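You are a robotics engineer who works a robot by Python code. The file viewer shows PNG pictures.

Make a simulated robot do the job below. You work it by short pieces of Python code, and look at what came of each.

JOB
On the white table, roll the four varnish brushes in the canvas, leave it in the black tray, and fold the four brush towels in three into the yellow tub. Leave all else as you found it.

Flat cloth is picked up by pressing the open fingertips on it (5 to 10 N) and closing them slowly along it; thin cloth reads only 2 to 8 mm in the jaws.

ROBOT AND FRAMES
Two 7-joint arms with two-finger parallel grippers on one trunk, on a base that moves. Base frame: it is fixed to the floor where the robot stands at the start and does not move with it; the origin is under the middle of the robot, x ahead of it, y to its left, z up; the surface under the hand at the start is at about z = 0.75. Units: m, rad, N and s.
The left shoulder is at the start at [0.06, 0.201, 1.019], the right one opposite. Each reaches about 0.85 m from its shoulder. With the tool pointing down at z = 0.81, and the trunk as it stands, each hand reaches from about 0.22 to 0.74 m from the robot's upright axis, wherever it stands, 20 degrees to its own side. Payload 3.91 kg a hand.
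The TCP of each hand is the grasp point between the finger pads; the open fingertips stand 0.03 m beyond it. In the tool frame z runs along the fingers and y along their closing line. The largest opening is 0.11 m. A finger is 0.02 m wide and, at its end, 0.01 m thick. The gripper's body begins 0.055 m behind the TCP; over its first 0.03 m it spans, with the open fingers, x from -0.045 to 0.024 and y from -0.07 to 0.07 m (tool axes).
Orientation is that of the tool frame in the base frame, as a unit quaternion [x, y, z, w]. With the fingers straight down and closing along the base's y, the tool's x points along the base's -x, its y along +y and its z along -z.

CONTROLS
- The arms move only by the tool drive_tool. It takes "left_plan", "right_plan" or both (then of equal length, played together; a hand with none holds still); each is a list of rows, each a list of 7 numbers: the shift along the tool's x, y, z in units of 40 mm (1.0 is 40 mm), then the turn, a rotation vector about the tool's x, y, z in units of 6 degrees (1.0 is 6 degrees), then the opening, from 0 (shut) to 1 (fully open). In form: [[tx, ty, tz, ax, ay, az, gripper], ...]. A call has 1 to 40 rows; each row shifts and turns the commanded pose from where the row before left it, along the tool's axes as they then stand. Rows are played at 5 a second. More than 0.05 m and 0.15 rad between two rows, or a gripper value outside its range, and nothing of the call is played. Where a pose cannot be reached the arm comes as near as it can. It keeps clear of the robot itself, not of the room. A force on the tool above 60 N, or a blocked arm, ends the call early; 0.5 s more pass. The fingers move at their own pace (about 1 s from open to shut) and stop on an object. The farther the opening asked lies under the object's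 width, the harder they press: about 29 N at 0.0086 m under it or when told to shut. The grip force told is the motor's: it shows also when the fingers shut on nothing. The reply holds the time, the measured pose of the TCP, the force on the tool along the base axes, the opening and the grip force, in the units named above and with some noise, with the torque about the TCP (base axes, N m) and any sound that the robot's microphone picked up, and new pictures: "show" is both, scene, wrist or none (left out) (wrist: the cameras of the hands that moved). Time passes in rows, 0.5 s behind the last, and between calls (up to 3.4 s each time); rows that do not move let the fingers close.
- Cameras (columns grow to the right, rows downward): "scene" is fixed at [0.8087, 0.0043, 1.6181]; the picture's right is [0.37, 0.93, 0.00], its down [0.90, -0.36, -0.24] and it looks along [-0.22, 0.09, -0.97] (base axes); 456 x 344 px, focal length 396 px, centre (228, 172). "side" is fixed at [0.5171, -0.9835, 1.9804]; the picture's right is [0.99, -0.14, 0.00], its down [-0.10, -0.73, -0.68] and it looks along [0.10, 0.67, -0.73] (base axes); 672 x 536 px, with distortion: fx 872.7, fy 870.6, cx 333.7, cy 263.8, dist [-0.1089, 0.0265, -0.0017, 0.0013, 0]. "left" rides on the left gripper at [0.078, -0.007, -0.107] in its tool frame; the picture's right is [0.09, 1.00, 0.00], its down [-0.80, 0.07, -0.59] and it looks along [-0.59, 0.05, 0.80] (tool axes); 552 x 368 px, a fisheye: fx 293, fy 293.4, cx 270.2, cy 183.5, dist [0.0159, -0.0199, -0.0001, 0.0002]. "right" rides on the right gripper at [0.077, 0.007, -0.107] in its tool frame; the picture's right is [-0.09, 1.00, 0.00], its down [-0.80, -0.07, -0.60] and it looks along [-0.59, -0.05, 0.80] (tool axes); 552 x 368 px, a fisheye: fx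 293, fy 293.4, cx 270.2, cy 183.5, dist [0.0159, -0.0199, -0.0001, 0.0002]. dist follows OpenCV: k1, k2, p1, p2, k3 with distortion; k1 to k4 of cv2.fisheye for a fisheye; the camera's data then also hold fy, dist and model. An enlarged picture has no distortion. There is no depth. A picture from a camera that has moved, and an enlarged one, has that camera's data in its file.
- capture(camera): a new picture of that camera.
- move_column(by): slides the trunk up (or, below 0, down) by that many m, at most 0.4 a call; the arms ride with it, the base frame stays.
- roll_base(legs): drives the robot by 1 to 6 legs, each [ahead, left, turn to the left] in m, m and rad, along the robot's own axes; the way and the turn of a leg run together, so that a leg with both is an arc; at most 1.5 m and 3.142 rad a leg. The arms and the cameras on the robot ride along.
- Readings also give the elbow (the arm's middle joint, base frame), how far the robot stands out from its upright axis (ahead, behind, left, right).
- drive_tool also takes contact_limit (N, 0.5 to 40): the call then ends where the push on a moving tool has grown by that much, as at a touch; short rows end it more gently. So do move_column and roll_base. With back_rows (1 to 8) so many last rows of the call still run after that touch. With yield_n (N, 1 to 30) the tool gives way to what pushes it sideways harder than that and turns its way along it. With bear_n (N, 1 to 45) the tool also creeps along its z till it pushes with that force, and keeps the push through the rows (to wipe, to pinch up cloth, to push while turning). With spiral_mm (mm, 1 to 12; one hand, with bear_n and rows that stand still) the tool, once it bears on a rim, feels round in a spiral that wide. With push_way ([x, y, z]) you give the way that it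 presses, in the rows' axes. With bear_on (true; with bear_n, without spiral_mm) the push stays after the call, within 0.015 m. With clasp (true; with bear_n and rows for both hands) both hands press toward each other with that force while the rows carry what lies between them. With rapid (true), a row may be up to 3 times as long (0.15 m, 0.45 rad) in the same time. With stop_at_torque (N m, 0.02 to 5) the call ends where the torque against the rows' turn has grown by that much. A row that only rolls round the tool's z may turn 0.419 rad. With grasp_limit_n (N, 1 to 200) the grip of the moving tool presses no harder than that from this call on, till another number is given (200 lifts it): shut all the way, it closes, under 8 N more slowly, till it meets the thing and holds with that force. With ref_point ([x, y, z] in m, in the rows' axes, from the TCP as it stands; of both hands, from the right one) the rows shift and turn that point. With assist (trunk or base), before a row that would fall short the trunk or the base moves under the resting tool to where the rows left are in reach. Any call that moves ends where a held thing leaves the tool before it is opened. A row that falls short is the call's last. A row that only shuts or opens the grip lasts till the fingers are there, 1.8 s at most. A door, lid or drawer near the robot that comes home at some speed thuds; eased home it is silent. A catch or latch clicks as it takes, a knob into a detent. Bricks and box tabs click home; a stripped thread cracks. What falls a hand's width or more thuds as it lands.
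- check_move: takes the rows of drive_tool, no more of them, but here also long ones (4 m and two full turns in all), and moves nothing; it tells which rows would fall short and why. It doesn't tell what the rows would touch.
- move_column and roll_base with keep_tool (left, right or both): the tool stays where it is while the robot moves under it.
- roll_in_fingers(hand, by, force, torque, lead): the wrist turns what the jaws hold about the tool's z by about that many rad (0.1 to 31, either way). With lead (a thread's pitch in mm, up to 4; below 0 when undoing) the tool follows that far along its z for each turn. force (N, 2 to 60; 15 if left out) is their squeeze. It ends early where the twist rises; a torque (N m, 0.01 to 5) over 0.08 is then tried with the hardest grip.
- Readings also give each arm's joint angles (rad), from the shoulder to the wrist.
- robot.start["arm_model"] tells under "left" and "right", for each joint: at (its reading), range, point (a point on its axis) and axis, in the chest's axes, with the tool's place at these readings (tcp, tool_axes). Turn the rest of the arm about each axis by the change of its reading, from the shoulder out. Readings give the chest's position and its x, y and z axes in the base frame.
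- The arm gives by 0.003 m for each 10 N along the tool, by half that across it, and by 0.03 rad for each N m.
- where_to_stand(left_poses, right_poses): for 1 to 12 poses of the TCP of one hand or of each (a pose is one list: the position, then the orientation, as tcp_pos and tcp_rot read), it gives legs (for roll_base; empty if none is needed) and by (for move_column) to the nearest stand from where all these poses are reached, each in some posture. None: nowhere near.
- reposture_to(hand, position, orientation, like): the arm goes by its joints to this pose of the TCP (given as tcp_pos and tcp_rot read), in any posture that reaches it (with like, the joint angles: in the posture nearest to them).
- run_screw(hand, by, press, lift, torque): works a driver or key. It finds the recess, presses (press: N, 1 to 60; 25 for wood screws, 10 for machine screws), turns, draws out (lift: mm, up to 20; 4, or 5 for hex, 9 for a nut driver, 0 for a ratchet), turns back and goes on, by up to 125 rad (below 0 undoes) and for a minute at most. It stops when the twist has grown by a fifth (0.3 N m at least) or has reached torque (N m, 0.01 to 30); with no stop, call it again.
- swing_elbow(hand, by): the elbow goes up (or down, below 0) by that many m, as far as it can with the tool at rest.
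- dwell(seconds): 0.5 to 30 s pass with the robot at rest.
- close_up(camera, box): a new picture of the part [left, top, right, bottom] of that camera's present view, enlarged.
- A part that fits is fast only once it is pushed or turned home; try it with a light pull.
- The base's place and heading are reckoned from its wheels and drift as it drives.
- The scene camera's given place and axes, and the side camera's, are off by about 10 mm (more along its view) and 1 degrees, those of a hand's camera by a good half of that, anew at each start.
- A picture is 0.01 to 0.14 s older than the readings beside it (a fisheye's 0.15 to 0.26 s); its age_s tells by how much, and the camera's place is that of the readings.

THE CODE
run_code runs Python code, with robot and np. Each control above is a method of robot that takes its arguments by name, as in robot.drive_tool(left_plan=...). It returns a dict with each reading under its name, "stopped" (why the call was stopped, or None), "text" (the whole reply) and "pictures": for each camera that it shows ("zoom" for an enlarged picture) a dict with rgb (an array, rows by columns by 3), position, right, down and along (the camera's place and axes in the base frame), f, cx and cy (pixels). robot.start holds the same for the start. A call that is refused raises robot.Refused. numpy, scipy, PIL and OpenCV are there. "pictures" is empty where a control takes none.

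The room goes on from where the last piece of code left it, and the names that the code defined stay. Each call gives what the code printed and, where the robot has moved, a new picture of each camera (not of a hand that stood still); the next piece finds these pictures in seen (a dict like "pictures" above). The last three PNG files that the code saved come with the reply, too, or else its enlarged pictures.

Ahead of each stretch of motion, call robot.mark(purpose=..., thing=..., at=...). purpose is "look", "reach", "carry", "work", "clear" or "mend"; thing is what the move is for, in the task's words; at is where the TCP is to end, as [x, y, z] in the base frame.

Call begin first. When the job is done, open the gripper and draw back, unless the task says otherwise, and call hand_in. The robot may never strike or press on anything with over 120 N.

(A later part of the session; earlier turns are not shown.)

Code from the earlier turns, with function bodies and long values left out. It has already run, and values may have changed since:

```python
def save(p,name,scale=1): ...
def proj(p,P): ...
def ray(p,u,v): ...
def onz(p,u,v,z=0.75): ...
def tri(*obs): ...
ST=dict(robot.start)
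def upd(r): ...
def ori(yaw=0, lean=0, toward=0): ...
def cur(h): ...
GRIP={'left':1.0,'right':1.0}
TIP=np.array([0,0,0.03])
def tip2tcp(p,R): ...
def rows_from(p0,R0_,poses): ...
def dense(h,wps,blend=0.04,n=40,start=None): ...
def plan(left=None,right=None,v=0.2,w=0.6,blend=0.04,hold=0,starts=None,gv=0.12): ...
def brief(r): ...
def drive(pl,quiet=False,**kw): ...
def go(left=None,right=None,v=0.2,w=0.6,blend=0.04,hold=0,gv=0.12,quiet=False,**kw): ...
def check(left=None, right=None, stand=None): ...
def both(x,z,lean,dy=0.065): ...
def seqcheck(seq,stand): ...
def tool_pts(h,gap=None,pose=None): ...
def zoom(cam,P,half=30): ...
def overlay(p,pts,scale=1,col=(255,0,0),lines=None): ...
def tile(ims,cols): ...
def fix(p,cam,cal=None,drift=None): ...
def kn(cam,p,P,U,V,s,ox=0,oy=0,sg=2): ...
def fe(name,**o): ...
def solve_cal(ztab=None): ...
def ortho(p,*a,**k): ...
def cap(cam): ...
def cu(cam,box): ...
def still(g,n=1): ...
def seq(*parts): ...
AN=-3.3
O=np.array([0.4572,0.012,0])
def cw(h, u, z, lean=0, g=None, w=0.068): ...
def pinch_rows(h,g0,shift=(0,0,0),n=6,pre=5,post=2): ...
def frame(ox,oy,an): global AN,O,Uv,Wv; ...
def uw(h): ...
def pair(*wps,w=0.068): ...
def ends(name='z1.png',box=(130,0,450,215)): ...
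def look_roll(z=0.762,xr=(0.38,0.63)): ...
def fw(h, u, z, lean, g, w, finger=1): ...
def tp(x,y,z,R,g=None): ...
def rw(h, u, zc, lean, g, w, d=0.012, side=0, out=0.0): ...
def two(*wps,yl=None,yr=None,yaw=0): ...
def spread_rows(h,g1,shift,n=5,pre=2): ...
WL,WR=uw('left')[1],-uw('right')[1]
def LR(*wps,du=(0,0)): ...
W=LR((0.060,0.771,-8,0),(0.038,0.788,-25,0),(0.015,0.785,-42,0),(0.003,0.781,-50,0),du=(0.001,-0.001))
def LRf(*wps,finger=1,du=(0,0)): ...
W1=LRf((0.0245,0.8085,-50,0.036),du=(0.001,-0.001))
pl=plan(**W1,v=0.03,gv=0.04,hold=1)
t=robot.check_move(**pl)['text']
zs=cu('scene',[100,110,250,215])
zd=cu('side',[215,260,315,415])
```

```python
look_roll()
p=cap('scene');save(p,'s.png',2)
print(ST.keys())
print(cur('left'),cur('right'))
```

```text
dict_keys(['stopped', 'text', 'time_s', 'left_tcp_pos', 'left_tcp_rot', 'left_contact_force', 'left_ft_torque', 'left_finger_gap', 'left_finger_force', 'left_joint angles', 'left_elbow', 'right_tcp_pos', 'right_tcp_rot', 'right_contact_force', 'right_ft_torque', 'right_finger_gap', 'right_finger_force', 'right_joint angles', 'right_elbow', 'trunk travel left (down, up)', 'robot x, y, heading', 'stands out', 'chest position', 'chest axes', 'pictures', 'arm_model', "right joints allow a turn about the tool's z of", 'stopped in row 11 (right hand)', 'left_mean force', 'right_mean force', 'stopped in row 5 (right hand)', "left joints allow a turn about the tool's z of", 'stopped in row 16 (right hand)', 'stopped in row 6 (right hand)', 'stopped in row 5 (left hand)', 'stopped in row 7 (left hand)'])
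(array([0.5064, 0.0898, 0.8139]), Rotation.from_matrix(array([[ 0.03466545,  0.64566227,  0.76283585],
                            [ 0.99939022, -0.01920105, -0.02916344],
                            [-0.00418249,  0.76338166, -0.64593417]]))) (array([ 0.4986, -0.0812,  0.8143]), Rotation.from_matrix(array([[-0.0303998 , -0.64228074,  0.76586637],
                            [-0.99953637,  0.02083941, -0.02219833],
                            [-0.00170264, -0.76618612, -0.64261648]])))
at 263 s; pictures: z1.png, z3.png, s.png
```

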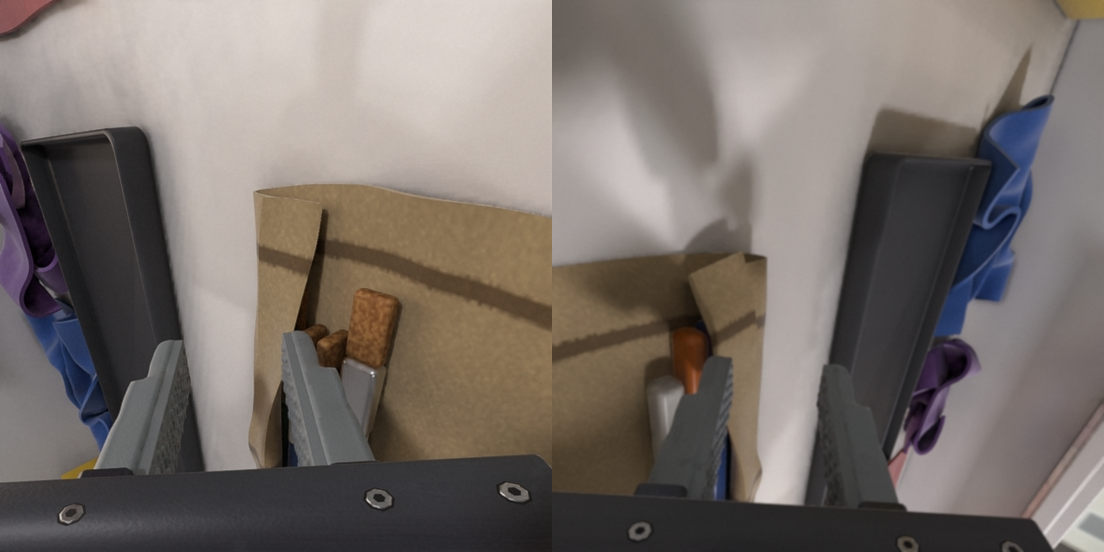

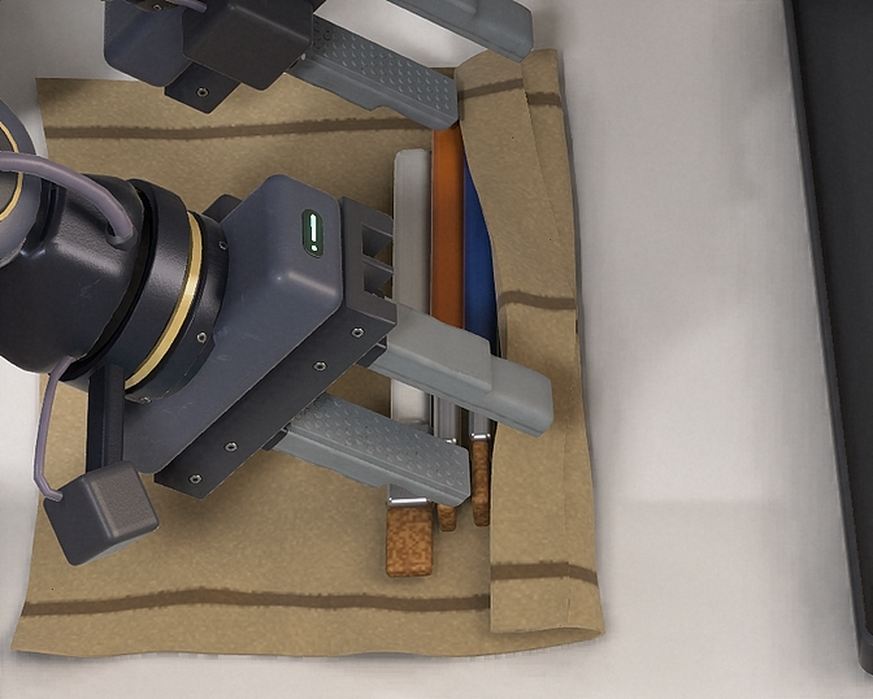

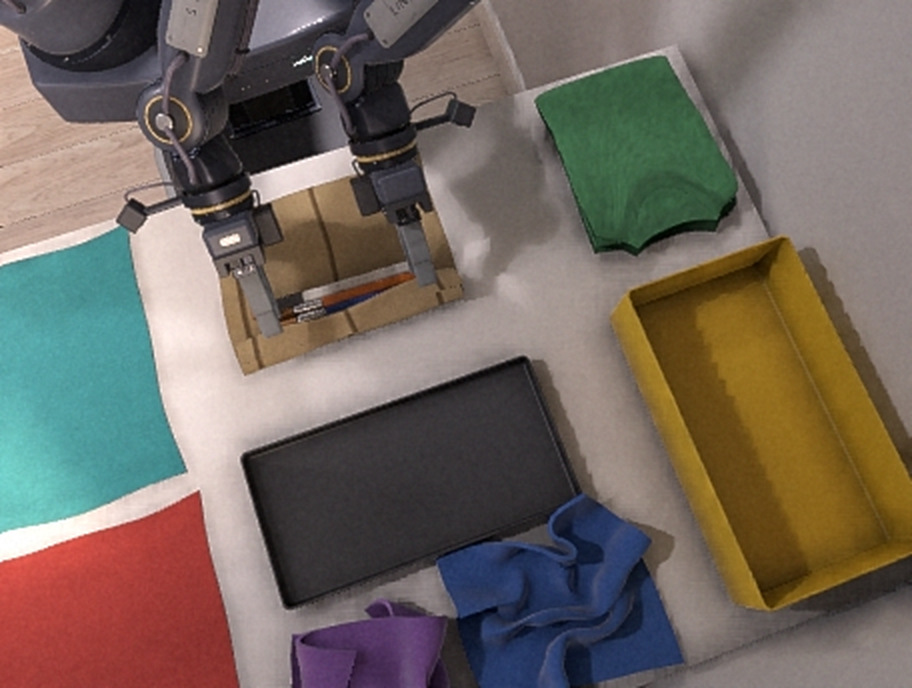

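View o1.png

```text
The path o1.png is not an absolute path, it should start with `/`. Maybe you meant /o1.png?
```

```python
import os
print(os.getcwd())
zs=cu('scene',[95,70,260,215]);zd=cu('side',[170,260,340,420])
tile([ortho(q,(0.44,0.62),(-0.16,0.16),z=0.765,res=0.0004,grid=0.02) for q in(zs,zd,cap('left'),cap('right'))],2).save('o2.png')
save(cu('side',[250,270,330,350]),'z4.png',1.3)
save(cu('side',[250,340,330,420]),'z5.png',1.3)
print(TIP)
```

```text
/workdir/runs/start0
[0.   0.   0.03]
at 263 s; pictures: o2.png, z4.png, z5.png
```

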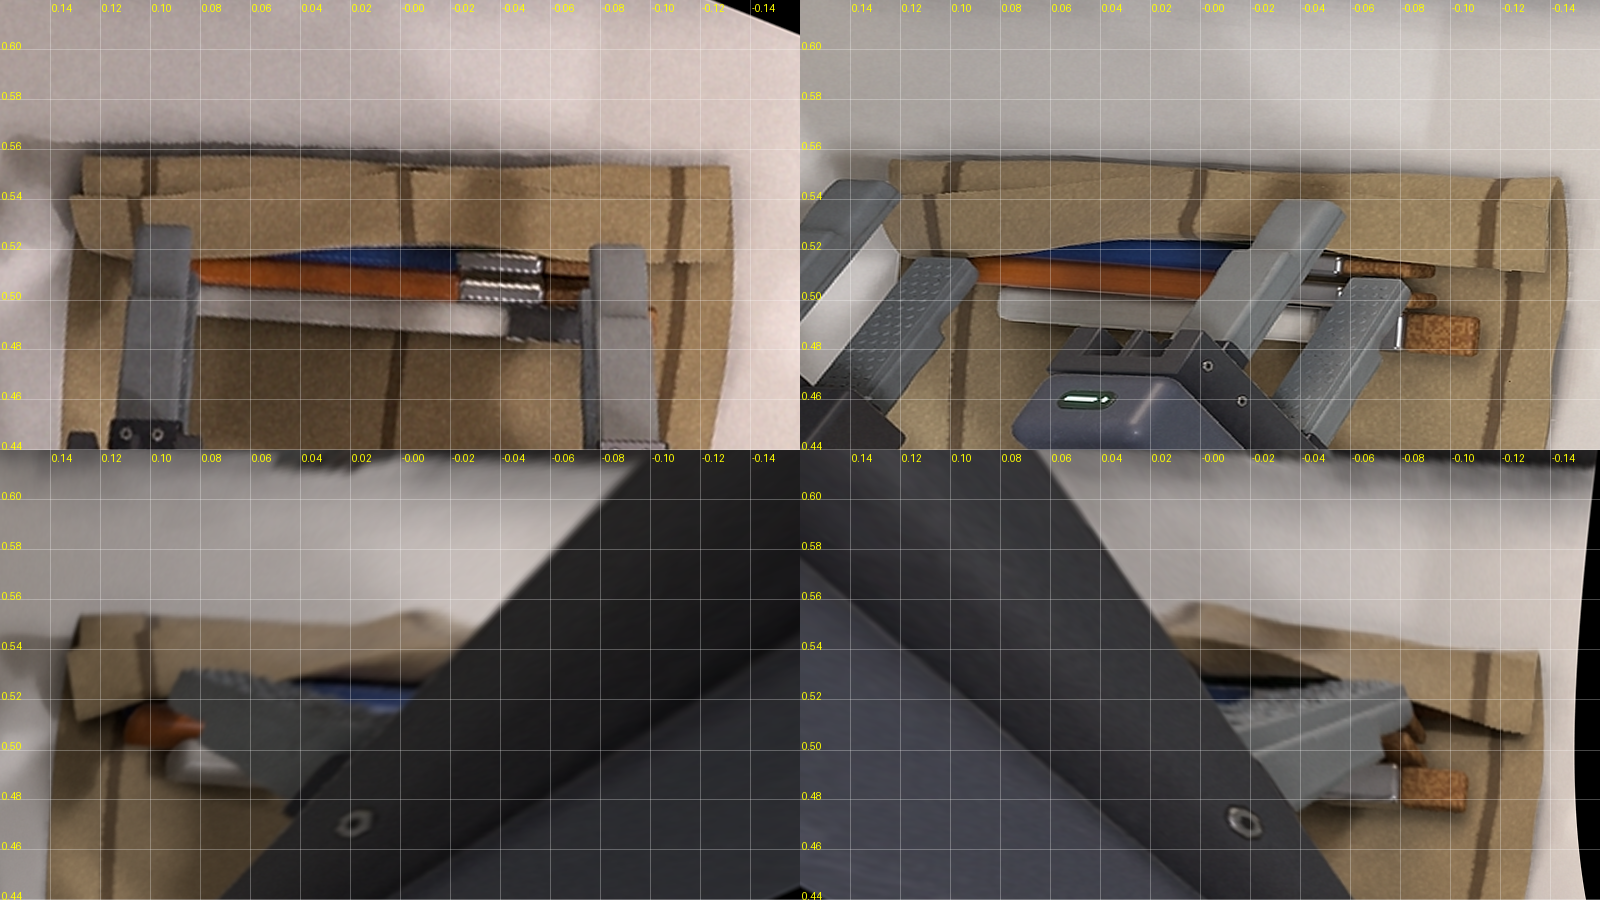

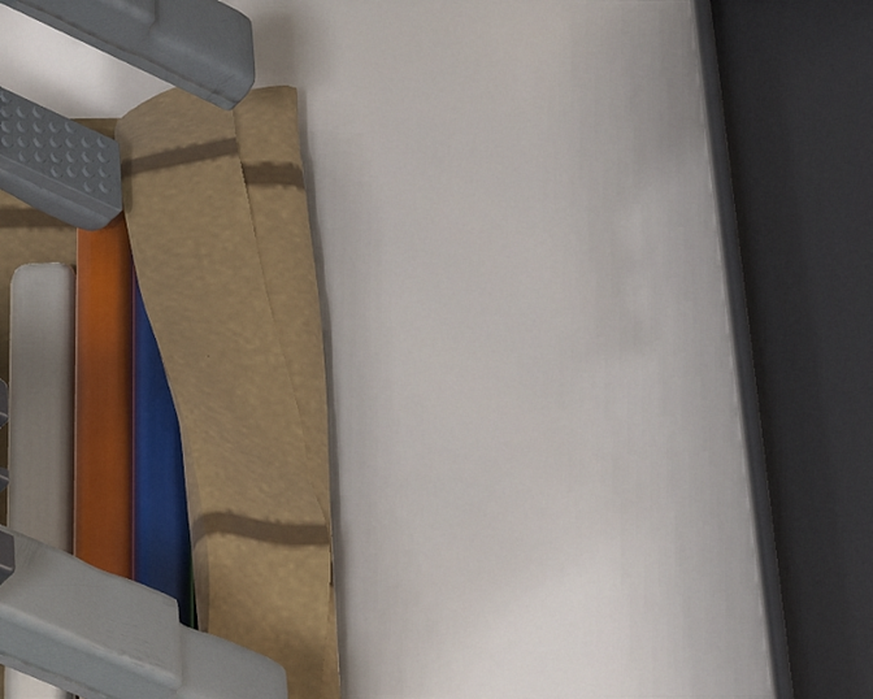

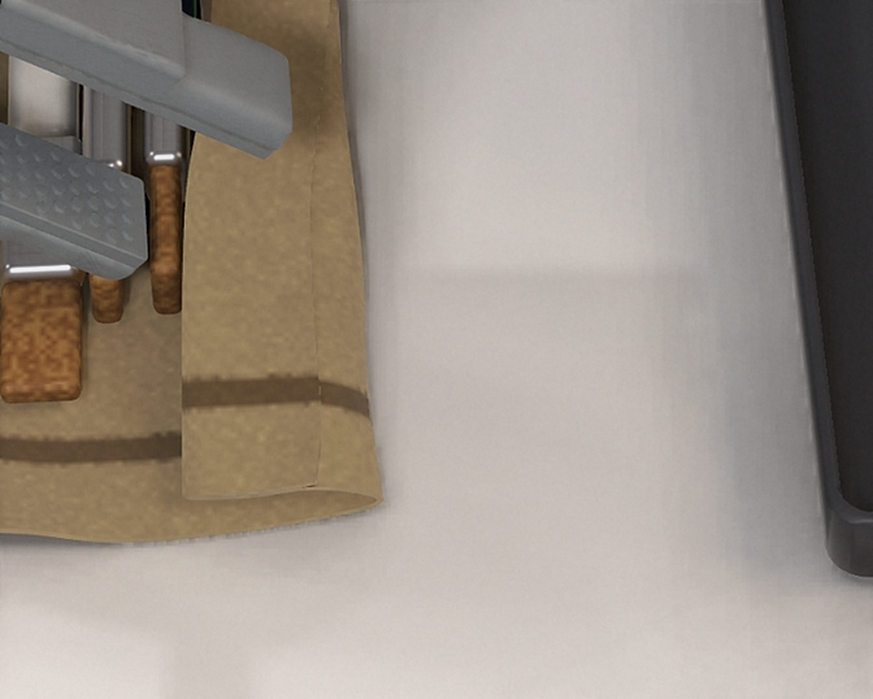

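```python
pl_=cap('left');pr_=cap('right')
for nm,p in(('left',pl_),('right',pr_)):
    for P in ([0.535,-0.13,0.76],[0.535,0.0,0.765],[0.535,0.13,0.76]): print(nm,P,np.round(proj(p,np.array(P))))
```

```text
left [0.535, -0.13, 0.76] [236. 307.]
left [0.535, 0.0, 0.765] [236. 234.]
left [0.535, 0.13, 0.76] [228.  69.]
right [0.535, -0.13, 0.76] [299.  36.]
right [0.535, 0.0, 0.765] [304. 218.]
right [0.535, 0.13, 0.76] [310. 304.]
at 263 s; pictures: none, as the robot has not moved
```

```python
zl=cu('left',[180,30,290,170]);zr=cu('right',[250,0,360,140])
print(zl['rgb'].shape,zr['rgb'].shape)
save(zl,'a.png',1.5);save(zr,'b.png',1.5)
zd=cu('side',[225,275,325,410]);save(zd,'c.png',1.5);print(zd['rgb'].shape)
```

```text
(552, 552, 3) (552, 552, 3)
(538, 672, 3)
at 263 s; pictures: a.png, b.png, c.png
```

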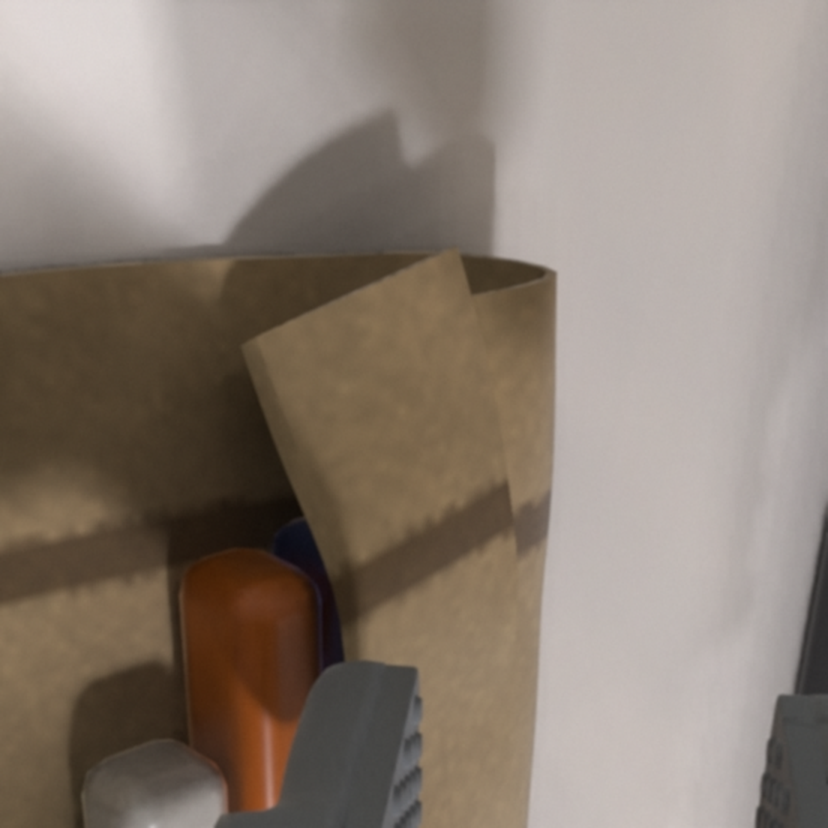

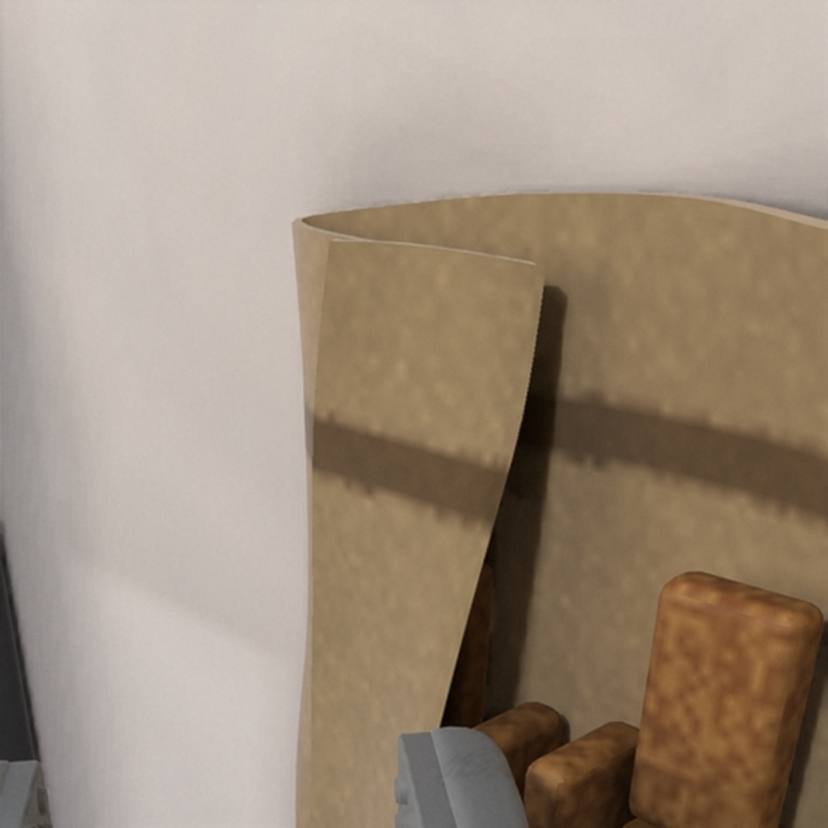

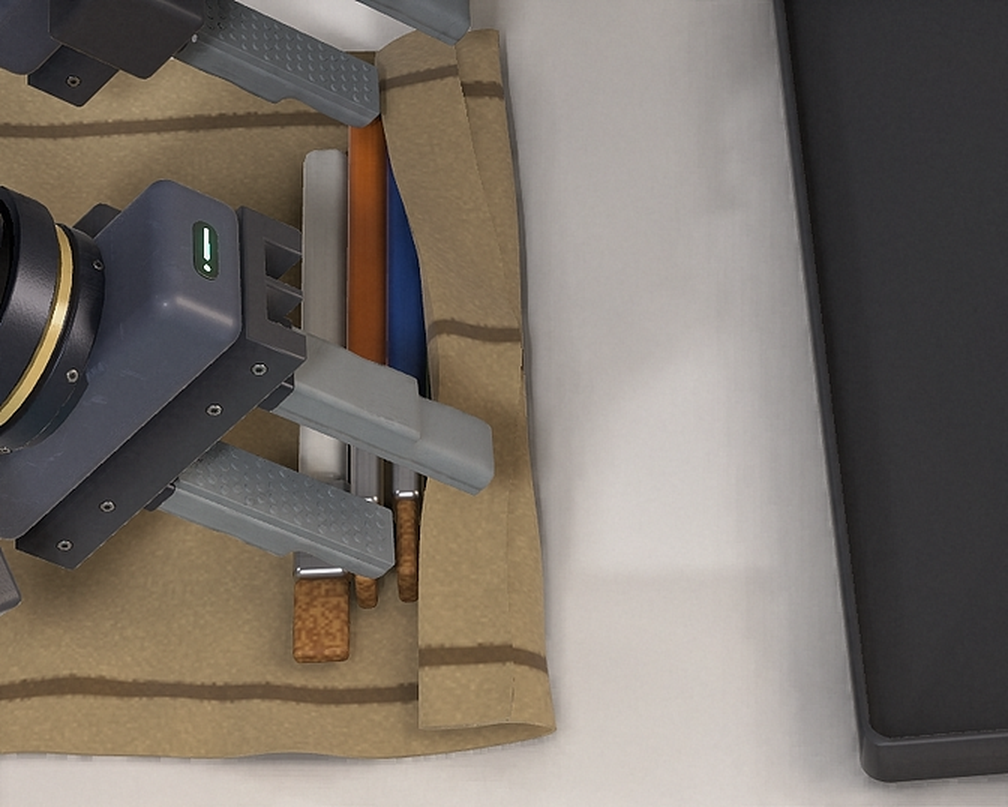

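```python
def T(*o): 
    X,e=tri(*[(p,u/1.5,v/1.5) for p,u,v in o]);return np.round(X,4),e
print('R hem corner',T((zr,330,240),(zd,510,724)))
print('R ridge corner',T((zr,545,265),(zd,419,727)))
print('R main fold',T((zr,295,220),(zd,556,729)))
print('R hem@stripe',T((zr,313,445),(zd,514,657)))
print('R ridge@stripe',T((zr,500,497),(zd,419,656)))
print('L hem@stripe',T((zl,510,505),(zd,458,71)))
print('L ridge@stripe',T((zl,342,605),(zd,379,84)))
print('L main fold end',T((zl,555,272),(zd,499,30)))
print('L main@stripe',T((zl,548,513),(zd,503,91)))
zs=cu('scene',[115,125,240,195]);save(zs,'d.png',2);print(zs['rgb'].shape)
save(cu('left',[190,130,290,240]),'e.png',1.5);save(cu('right',[260,110,360,230]),'f.png',1.5)
```

```text
R hem corner (array([ 0.5374, -0.1345,  0.7606]), [13.0, 4.4])
R ridge corner (array([ 0.5115, -0.1313,  0.7579]), [6.9, 2.0])
R main fold (array([ 0.5499, -0.1349,  0.7549]), [6.6, 2.4])
R hem@stripe (array([ 0.5402, -0.1137,  0.7628]), [8.7, 3.3])
R ridge@stripe (array([ 0.5132, -0.1105,  0.7624]), [3.8, 1.3])
L hem@stripe (array([0.5429, 0.1055, 0.7688]), [4.2, 1.5])
L ridge@stripe (array([0.5177, 0.1024, 0.7695]), [2.0, 0.7])
L main fold end (array([0.5571, 0.1269, 0.7621]), [2.4, 0.8])
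L main@stripe (array([0.5558, 0.0993, 0.7637]), [0.7, 0.3])
(344, 456, 3)
at 263 s; pictures: d.png, e.png, f.png
```

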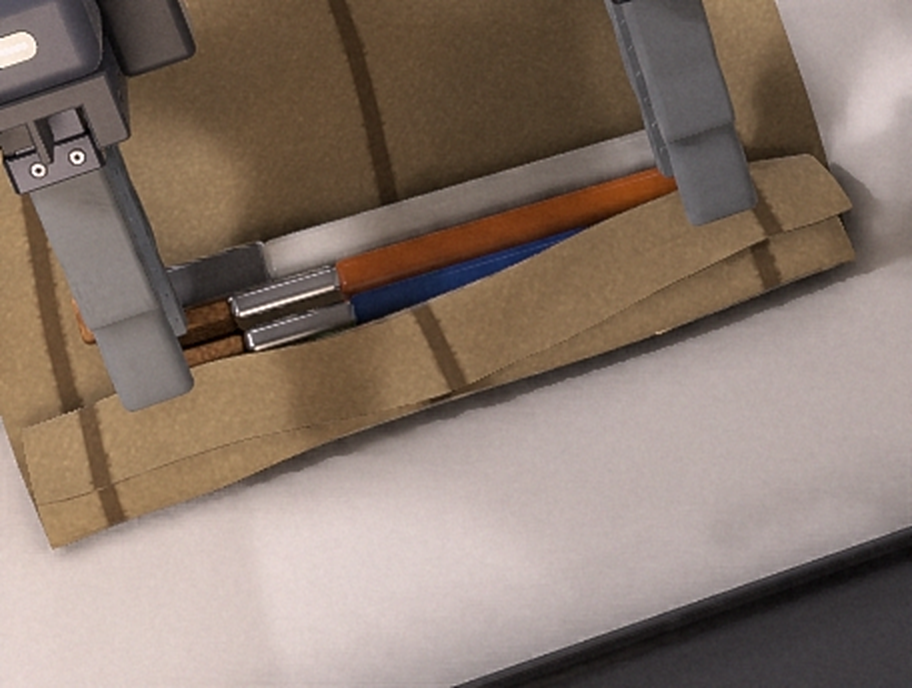

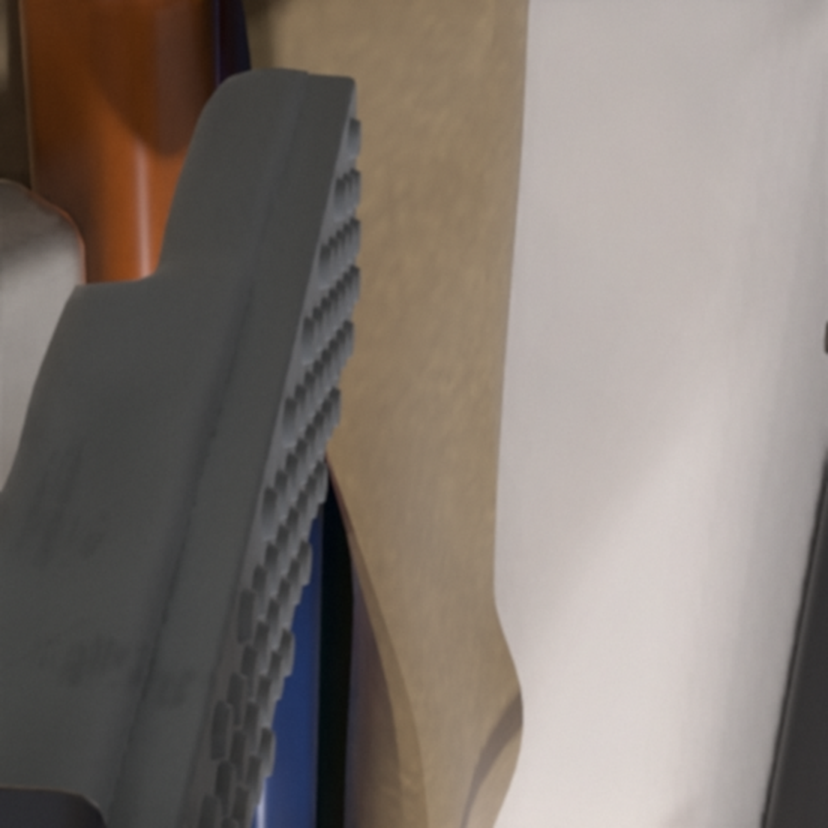

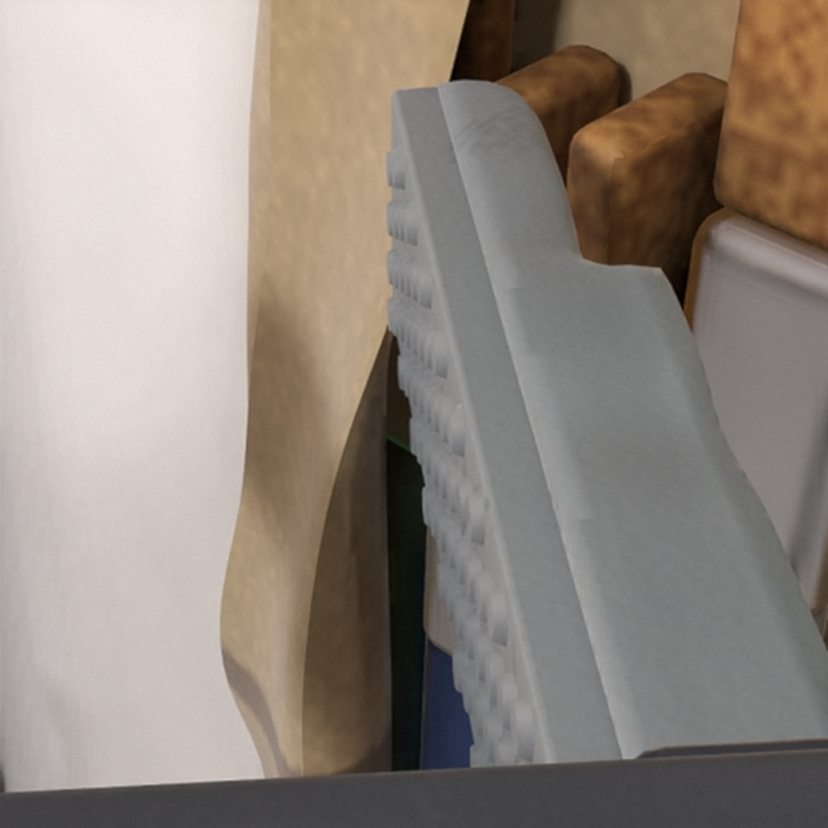

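```python
def T2(*o): 
    X,e=tri(*[(p,u/s,v/s) for p,u,v,s in o]);return np.round(X,4),e
ze=cu('left',[190,130,290,240]);zf=cu('right',[260,110,360,230])
print('mid ridge',T2((zs,420,308,2),(zd,428,329,1.5)))
print('mid hem',T2((zs,458,390,2),(zd,520,335,1.5)))
print('mid hem 3',T2((zs,458,390,2),(zd,520,335,1.5),(ze,520,705,1.5),(zf,226,665,1.5)))
print('mid ridge 3',T2((zs,420,308,2),(zd,428,329,1.5),(zf,303,770,1.5)))
print('L hem corner',T2((zs,851,208,2),(zl,460,250,1.5)))
print('L hem stripe',T2((zs,758,241,2),(zl,510,505,1.5),(zd,458,71,1.5)))
print(ST['left_joint angles'],ST['right_joint angles'],ST['left_elbow'],ST['right_elbow'])
```

```text
mid ridge (array([ 0.5257, -0.0031,  0.7753]), [1.5, 2.1])
mid hem (array([ 0.5522, -0.0016,  0.7665]), [0.4, 0.5])
mid hem 3 (array([ 0.5531, -0.0017,  0.7677]), [0.5, 2.7, 5.4, 7.6])
mid ridge 3 (array([ 0.5275, -0.0054,  0.7784]), [3.3, 6.0, 20.9])
L hem corner (array([0.5414, 0.1321, 0.7633]), [0.4, 1.7])
L hem stripe (array([0.5429, 0.1033, 0.7691]), [4.8, 15.0, 2.3])
[0.058, 0.976, 0.393, 2.314, -2.566, 1.162, 0.855] [-1.365, 1.508, -1.028, 2.313, -0.154, -0.632, -0.316] [0.399, 0.281, 1.192] [0.189, 0.101, 1.153]
at 263 s; pictures: 414_zoom.png, 415_zoom.png
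```

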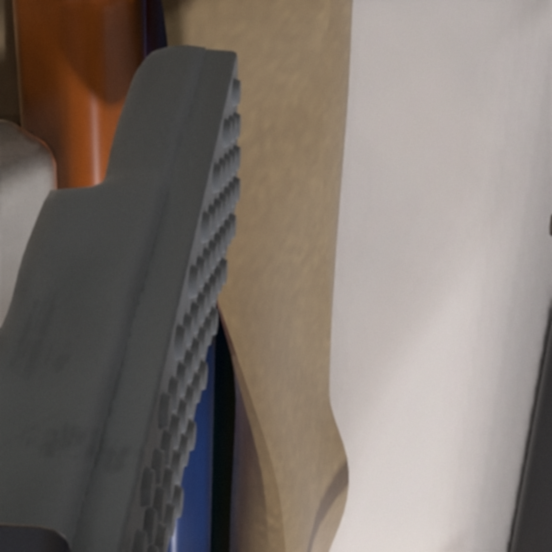

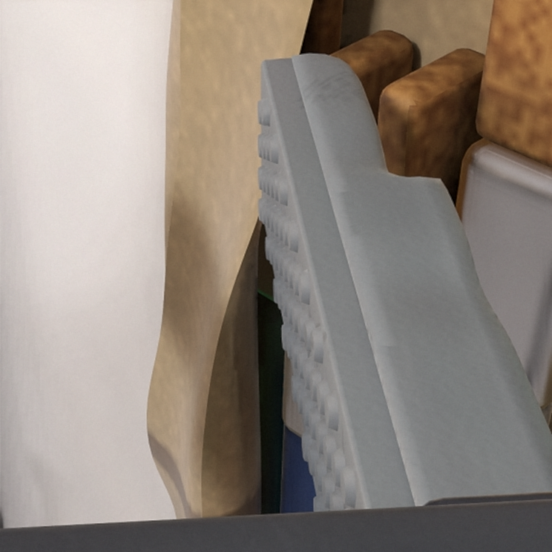

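```python
z1=cu('scene',[135,148,175,178]);z2=cu('side',[240,330,290,375]);save(z1,'a.png',2);save(z2,'b.png',1.5);z3=cu('right',[290,90,390,190]);save(z3,'c.png',1.5)
```

```text
at 263 s; pictures: a.png, b.png, c.png
```

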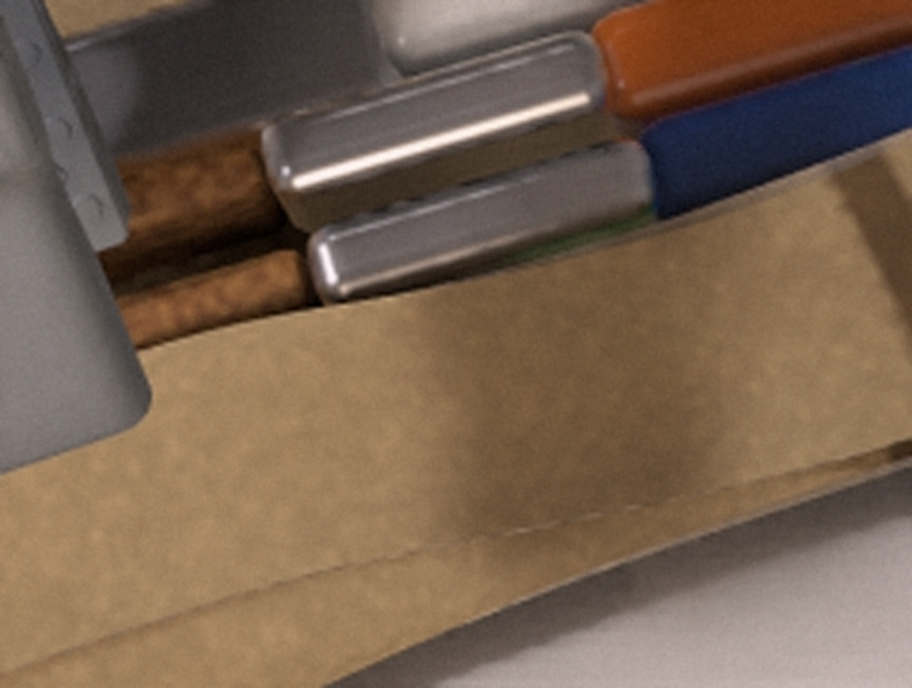

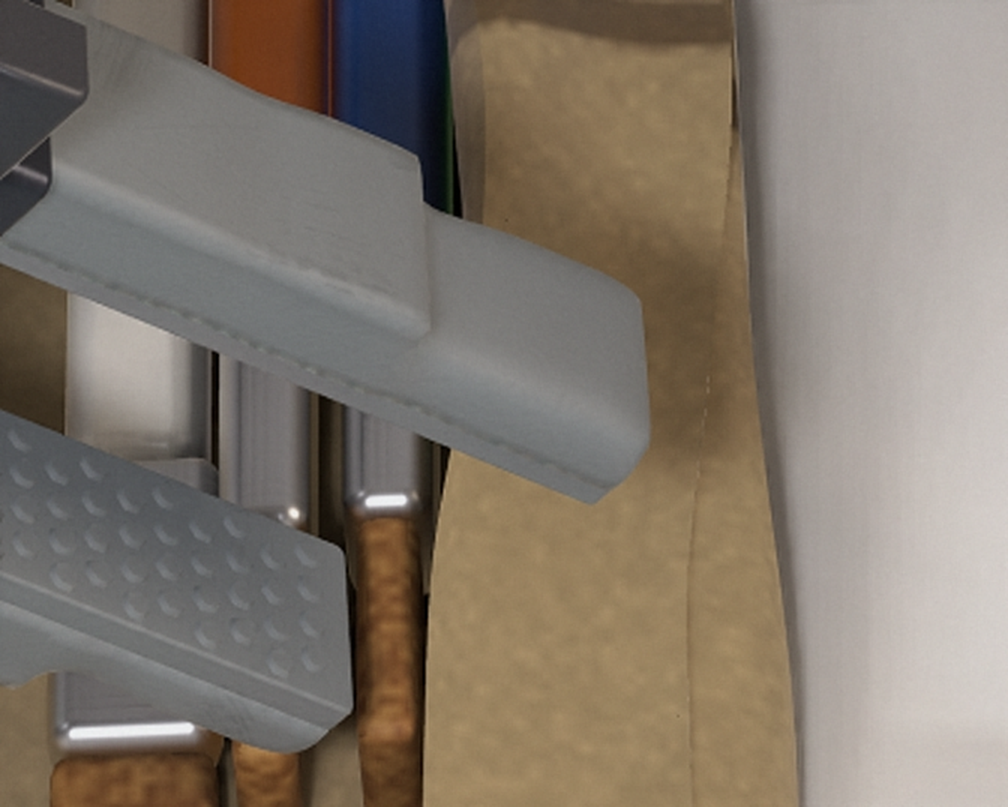

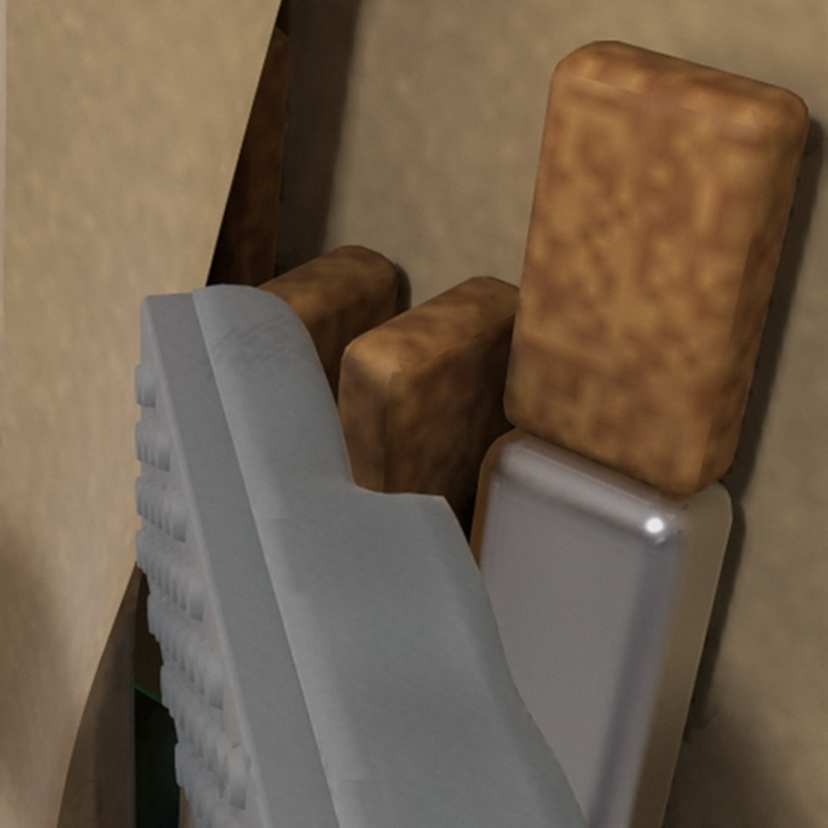

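```python
print('blue ferrule top',T2((z1,324,268,2),(z2,385,503,1.5)))
print('orange ferrule top',T2((z1,280,160,2),(z2,275,518,1.5)))
print('white ferrule corner',T2((z2,70,738,1.5),(z3,665,530,1.5)))
print(O,AN,WL,WR,uw('left'),uw('right'))
WL,WR=0.062,0.072
wp=LRf((0.046,0.790,-20,0.07),(0.052,0.762,0,0.07),(0.036,0.765,0,0.07),(0.014,0.772,0,0.07),(-0.05,0.772,0,0.07))
print(check(**wp))
```

```text
blue ferrule top (array([ 0.5138, -0.0555,  0.765 ]), [1.7, 2.3])
orange ferrule top (array([ 0.5026, -0.0561,  0.7657]), [1.2, 1.6])
white ferrule corner (array([ 0.4814, -0.0768,  0.7629]), [5.9, 9.0])
[0.513 0.012 0.   ] -1.8 0.0778 0.0942 [0.0139 0.0774 0.7945] [ 0.0115 -0.0936  0.795 ]
every row is in reach
at 263 s; pictures: scene, side
```

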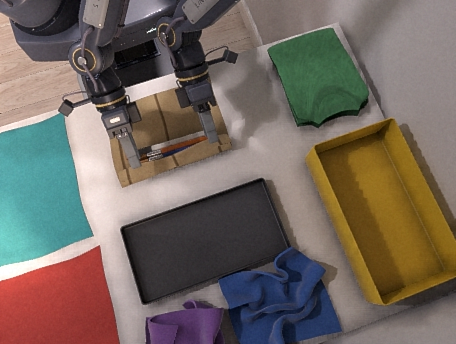

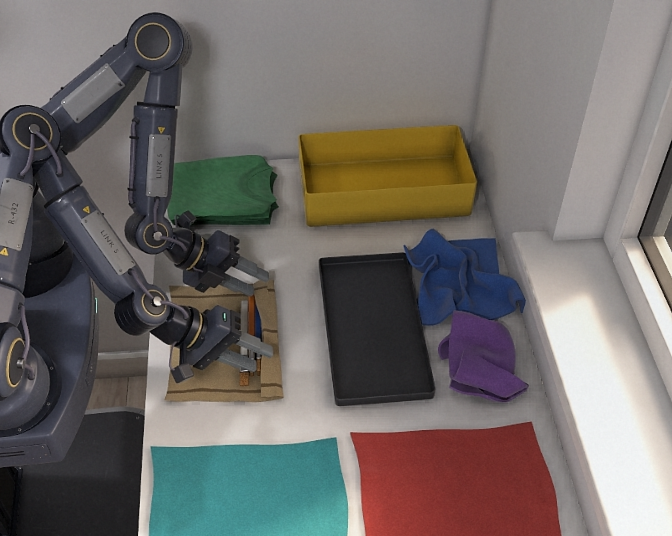

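```python
WL,WR=0.064,0.062
G=0.095
a=LR((0.008,0.801,-22,0.06),(0.004,0.785,0,G),(0.004,0.7615,0,G))
b=LRf((0.038,0.7625,0,G),(0.031,0.7655,0,G),(0.017,0.7675,0,G),(0.010,0.7698,0,G),(0.0,0.7698,0,G))
wp={h:a[h]+b[h] for h in a}
print(check(**wp))
robot.mark(purpose='work',thing='canvas',at=list(map(float,wp['left'][-1][0])))
r=go(**wp,v=[0.15,0.12,0.08,0.04,0.04,0.04,0.04,0.04],blend=[0.01,0.01,0.003,0.002,0.002,0.002,0.002])
print(uw('left'),uw('right'))
look_roll()
```

```text
every row is in reach
t=266.7 stopped=None
 left p=[0.4679, 0.077, 0.8] F=[-0.2, 0.2, 0.5] gap=0.0938 gf=0.1 j=[0.08, 0.89, 0.51, 1.94, -1.09, 0.85, -0.39]
 right p=[0.4634, -0.0494, 0.7998] F=[0.1, 0.2, 0.1] gap=0.0936 gf=0.1 j=[-0.44, 0.84, -0.08, 1.92, -0.51, 0.57, -0.7]
 base [0.0583, 0.0003, -0.002] chest z 1.019
 left joints allow a turn about the tool's z of: [2.793, -2.793] | right joints allow a turn about the tool's z of: [2.793, -2.793]
[-0.0469  0.0637  0.77  ] [-0.0476 -0.0629  0.7698]
at 267 s; pictures: scene, right, left, side, o1.png, z1.png, z3.png
```

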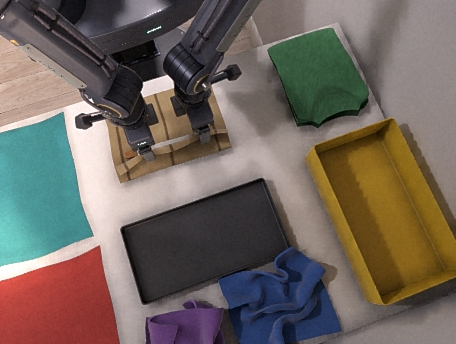

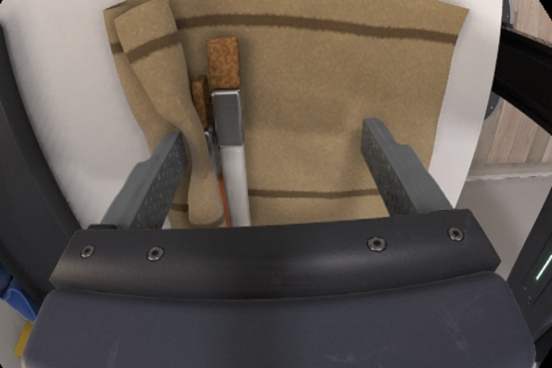

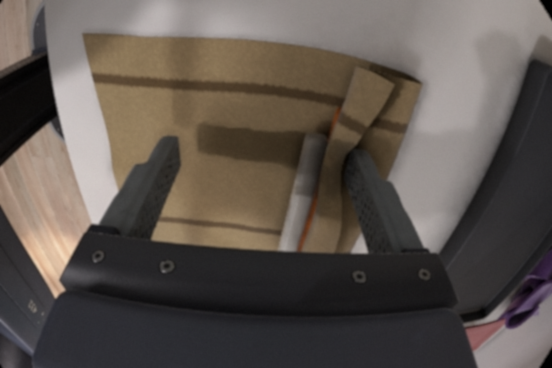

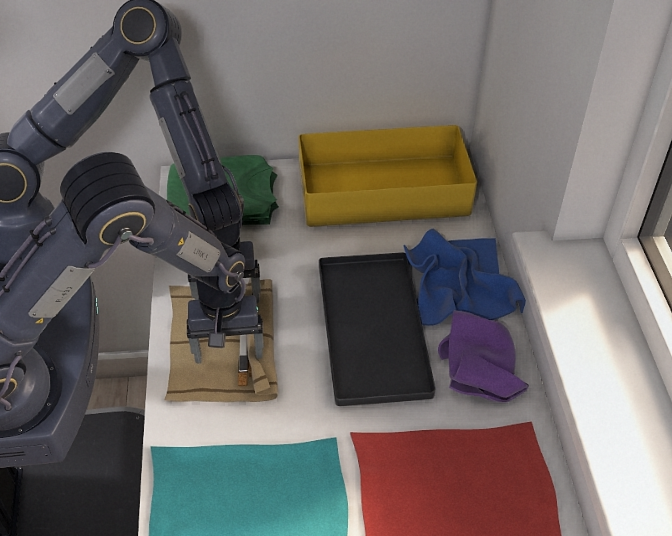

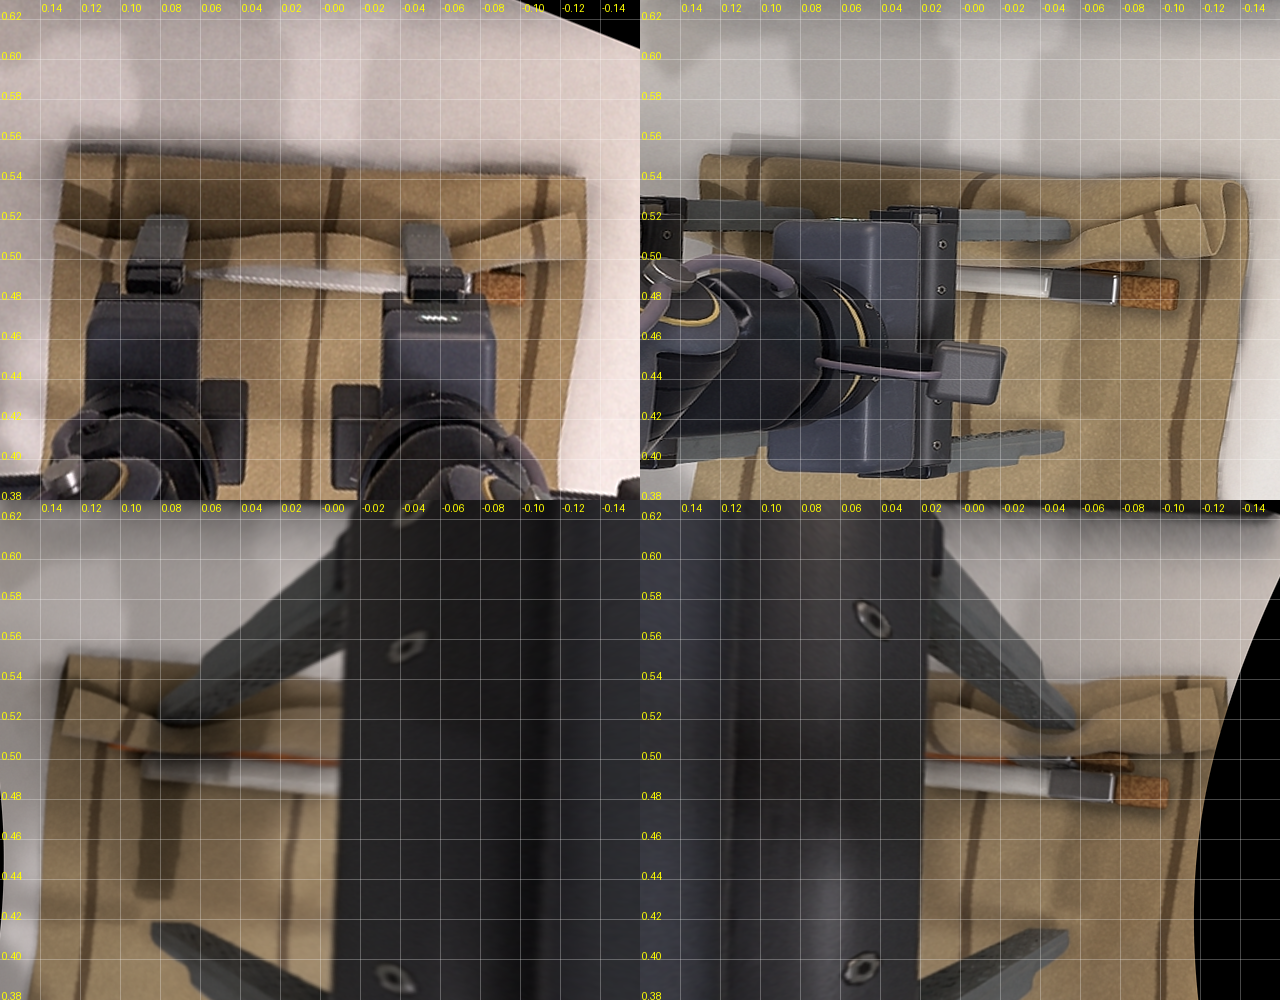

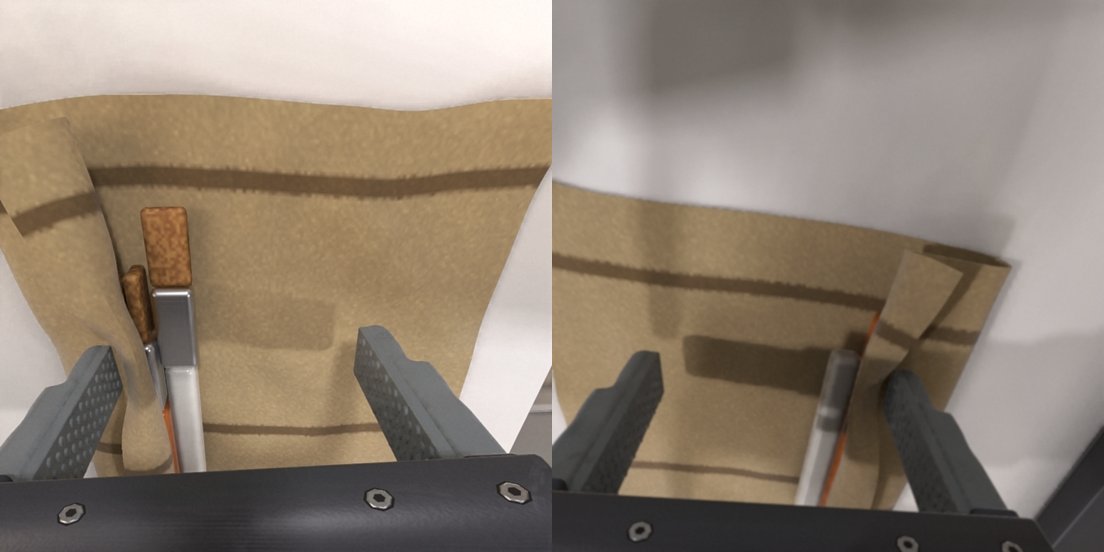

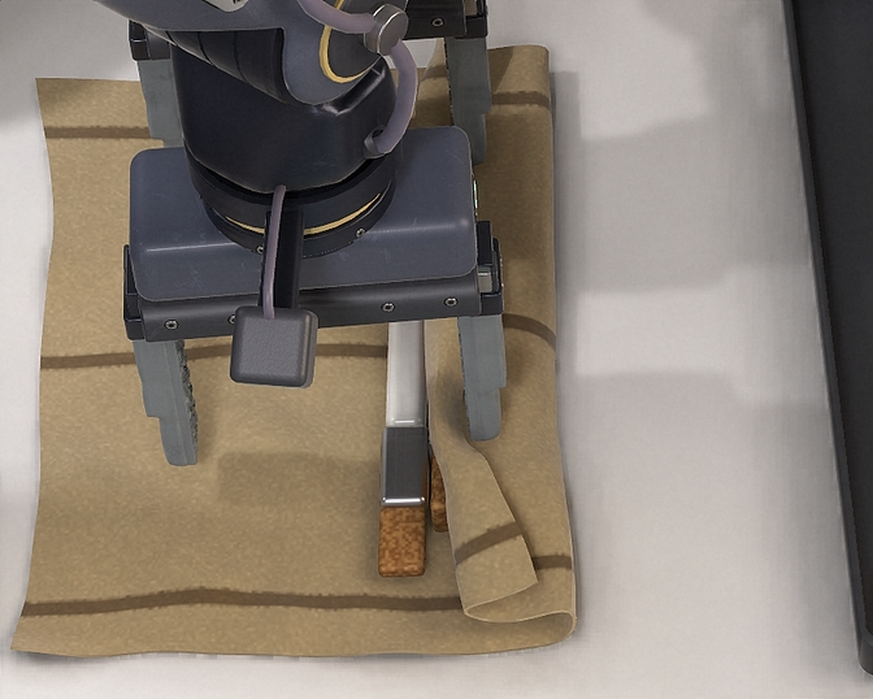

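```python
wp=LRf((-0.022,0.7692,0,G),(-0.030,0.7665,0,G))
robot.mark(purpose='work',thing='canvas',at=list(map(float,wp['left'][-1][0])))
r=go(**wp,v=0.04,blend=0.002)
print(uw('left'),uw('right'))
look_roll()
```

```text
t=268.2 stopped=None
 left p=[0.4376, 0.0784, 0.796] F=[0.4, 0.2, -0.3] gap=0.0938 gf=0.1 j=[0.06, 0.86, 0.48, 2.05, -1.13, 0.79, -0.29]
 right p=[0.4345, -0.0466, 0.7983] F=[1.9, -0.2, 6.4] gap=0.0940 gf=0.7 j=[-0.51, 0.82, -0.11, 2.01, -0.53, 0.51, -0.61]
 base [0.0583, 0.0003, -0.002] chest z 1.019
 left joints allow a turn about the tool's z of: [2.793, -2.793] | right joints allow a turn about the tool's z of: [2.793, -2.967]
[-0.0772  0.0641  0.766 ] [-0.0763 -0.0611  0.7683]
at 269 s; pictures: scene, right, left, side, o1.png, z1.png, z3.png
```

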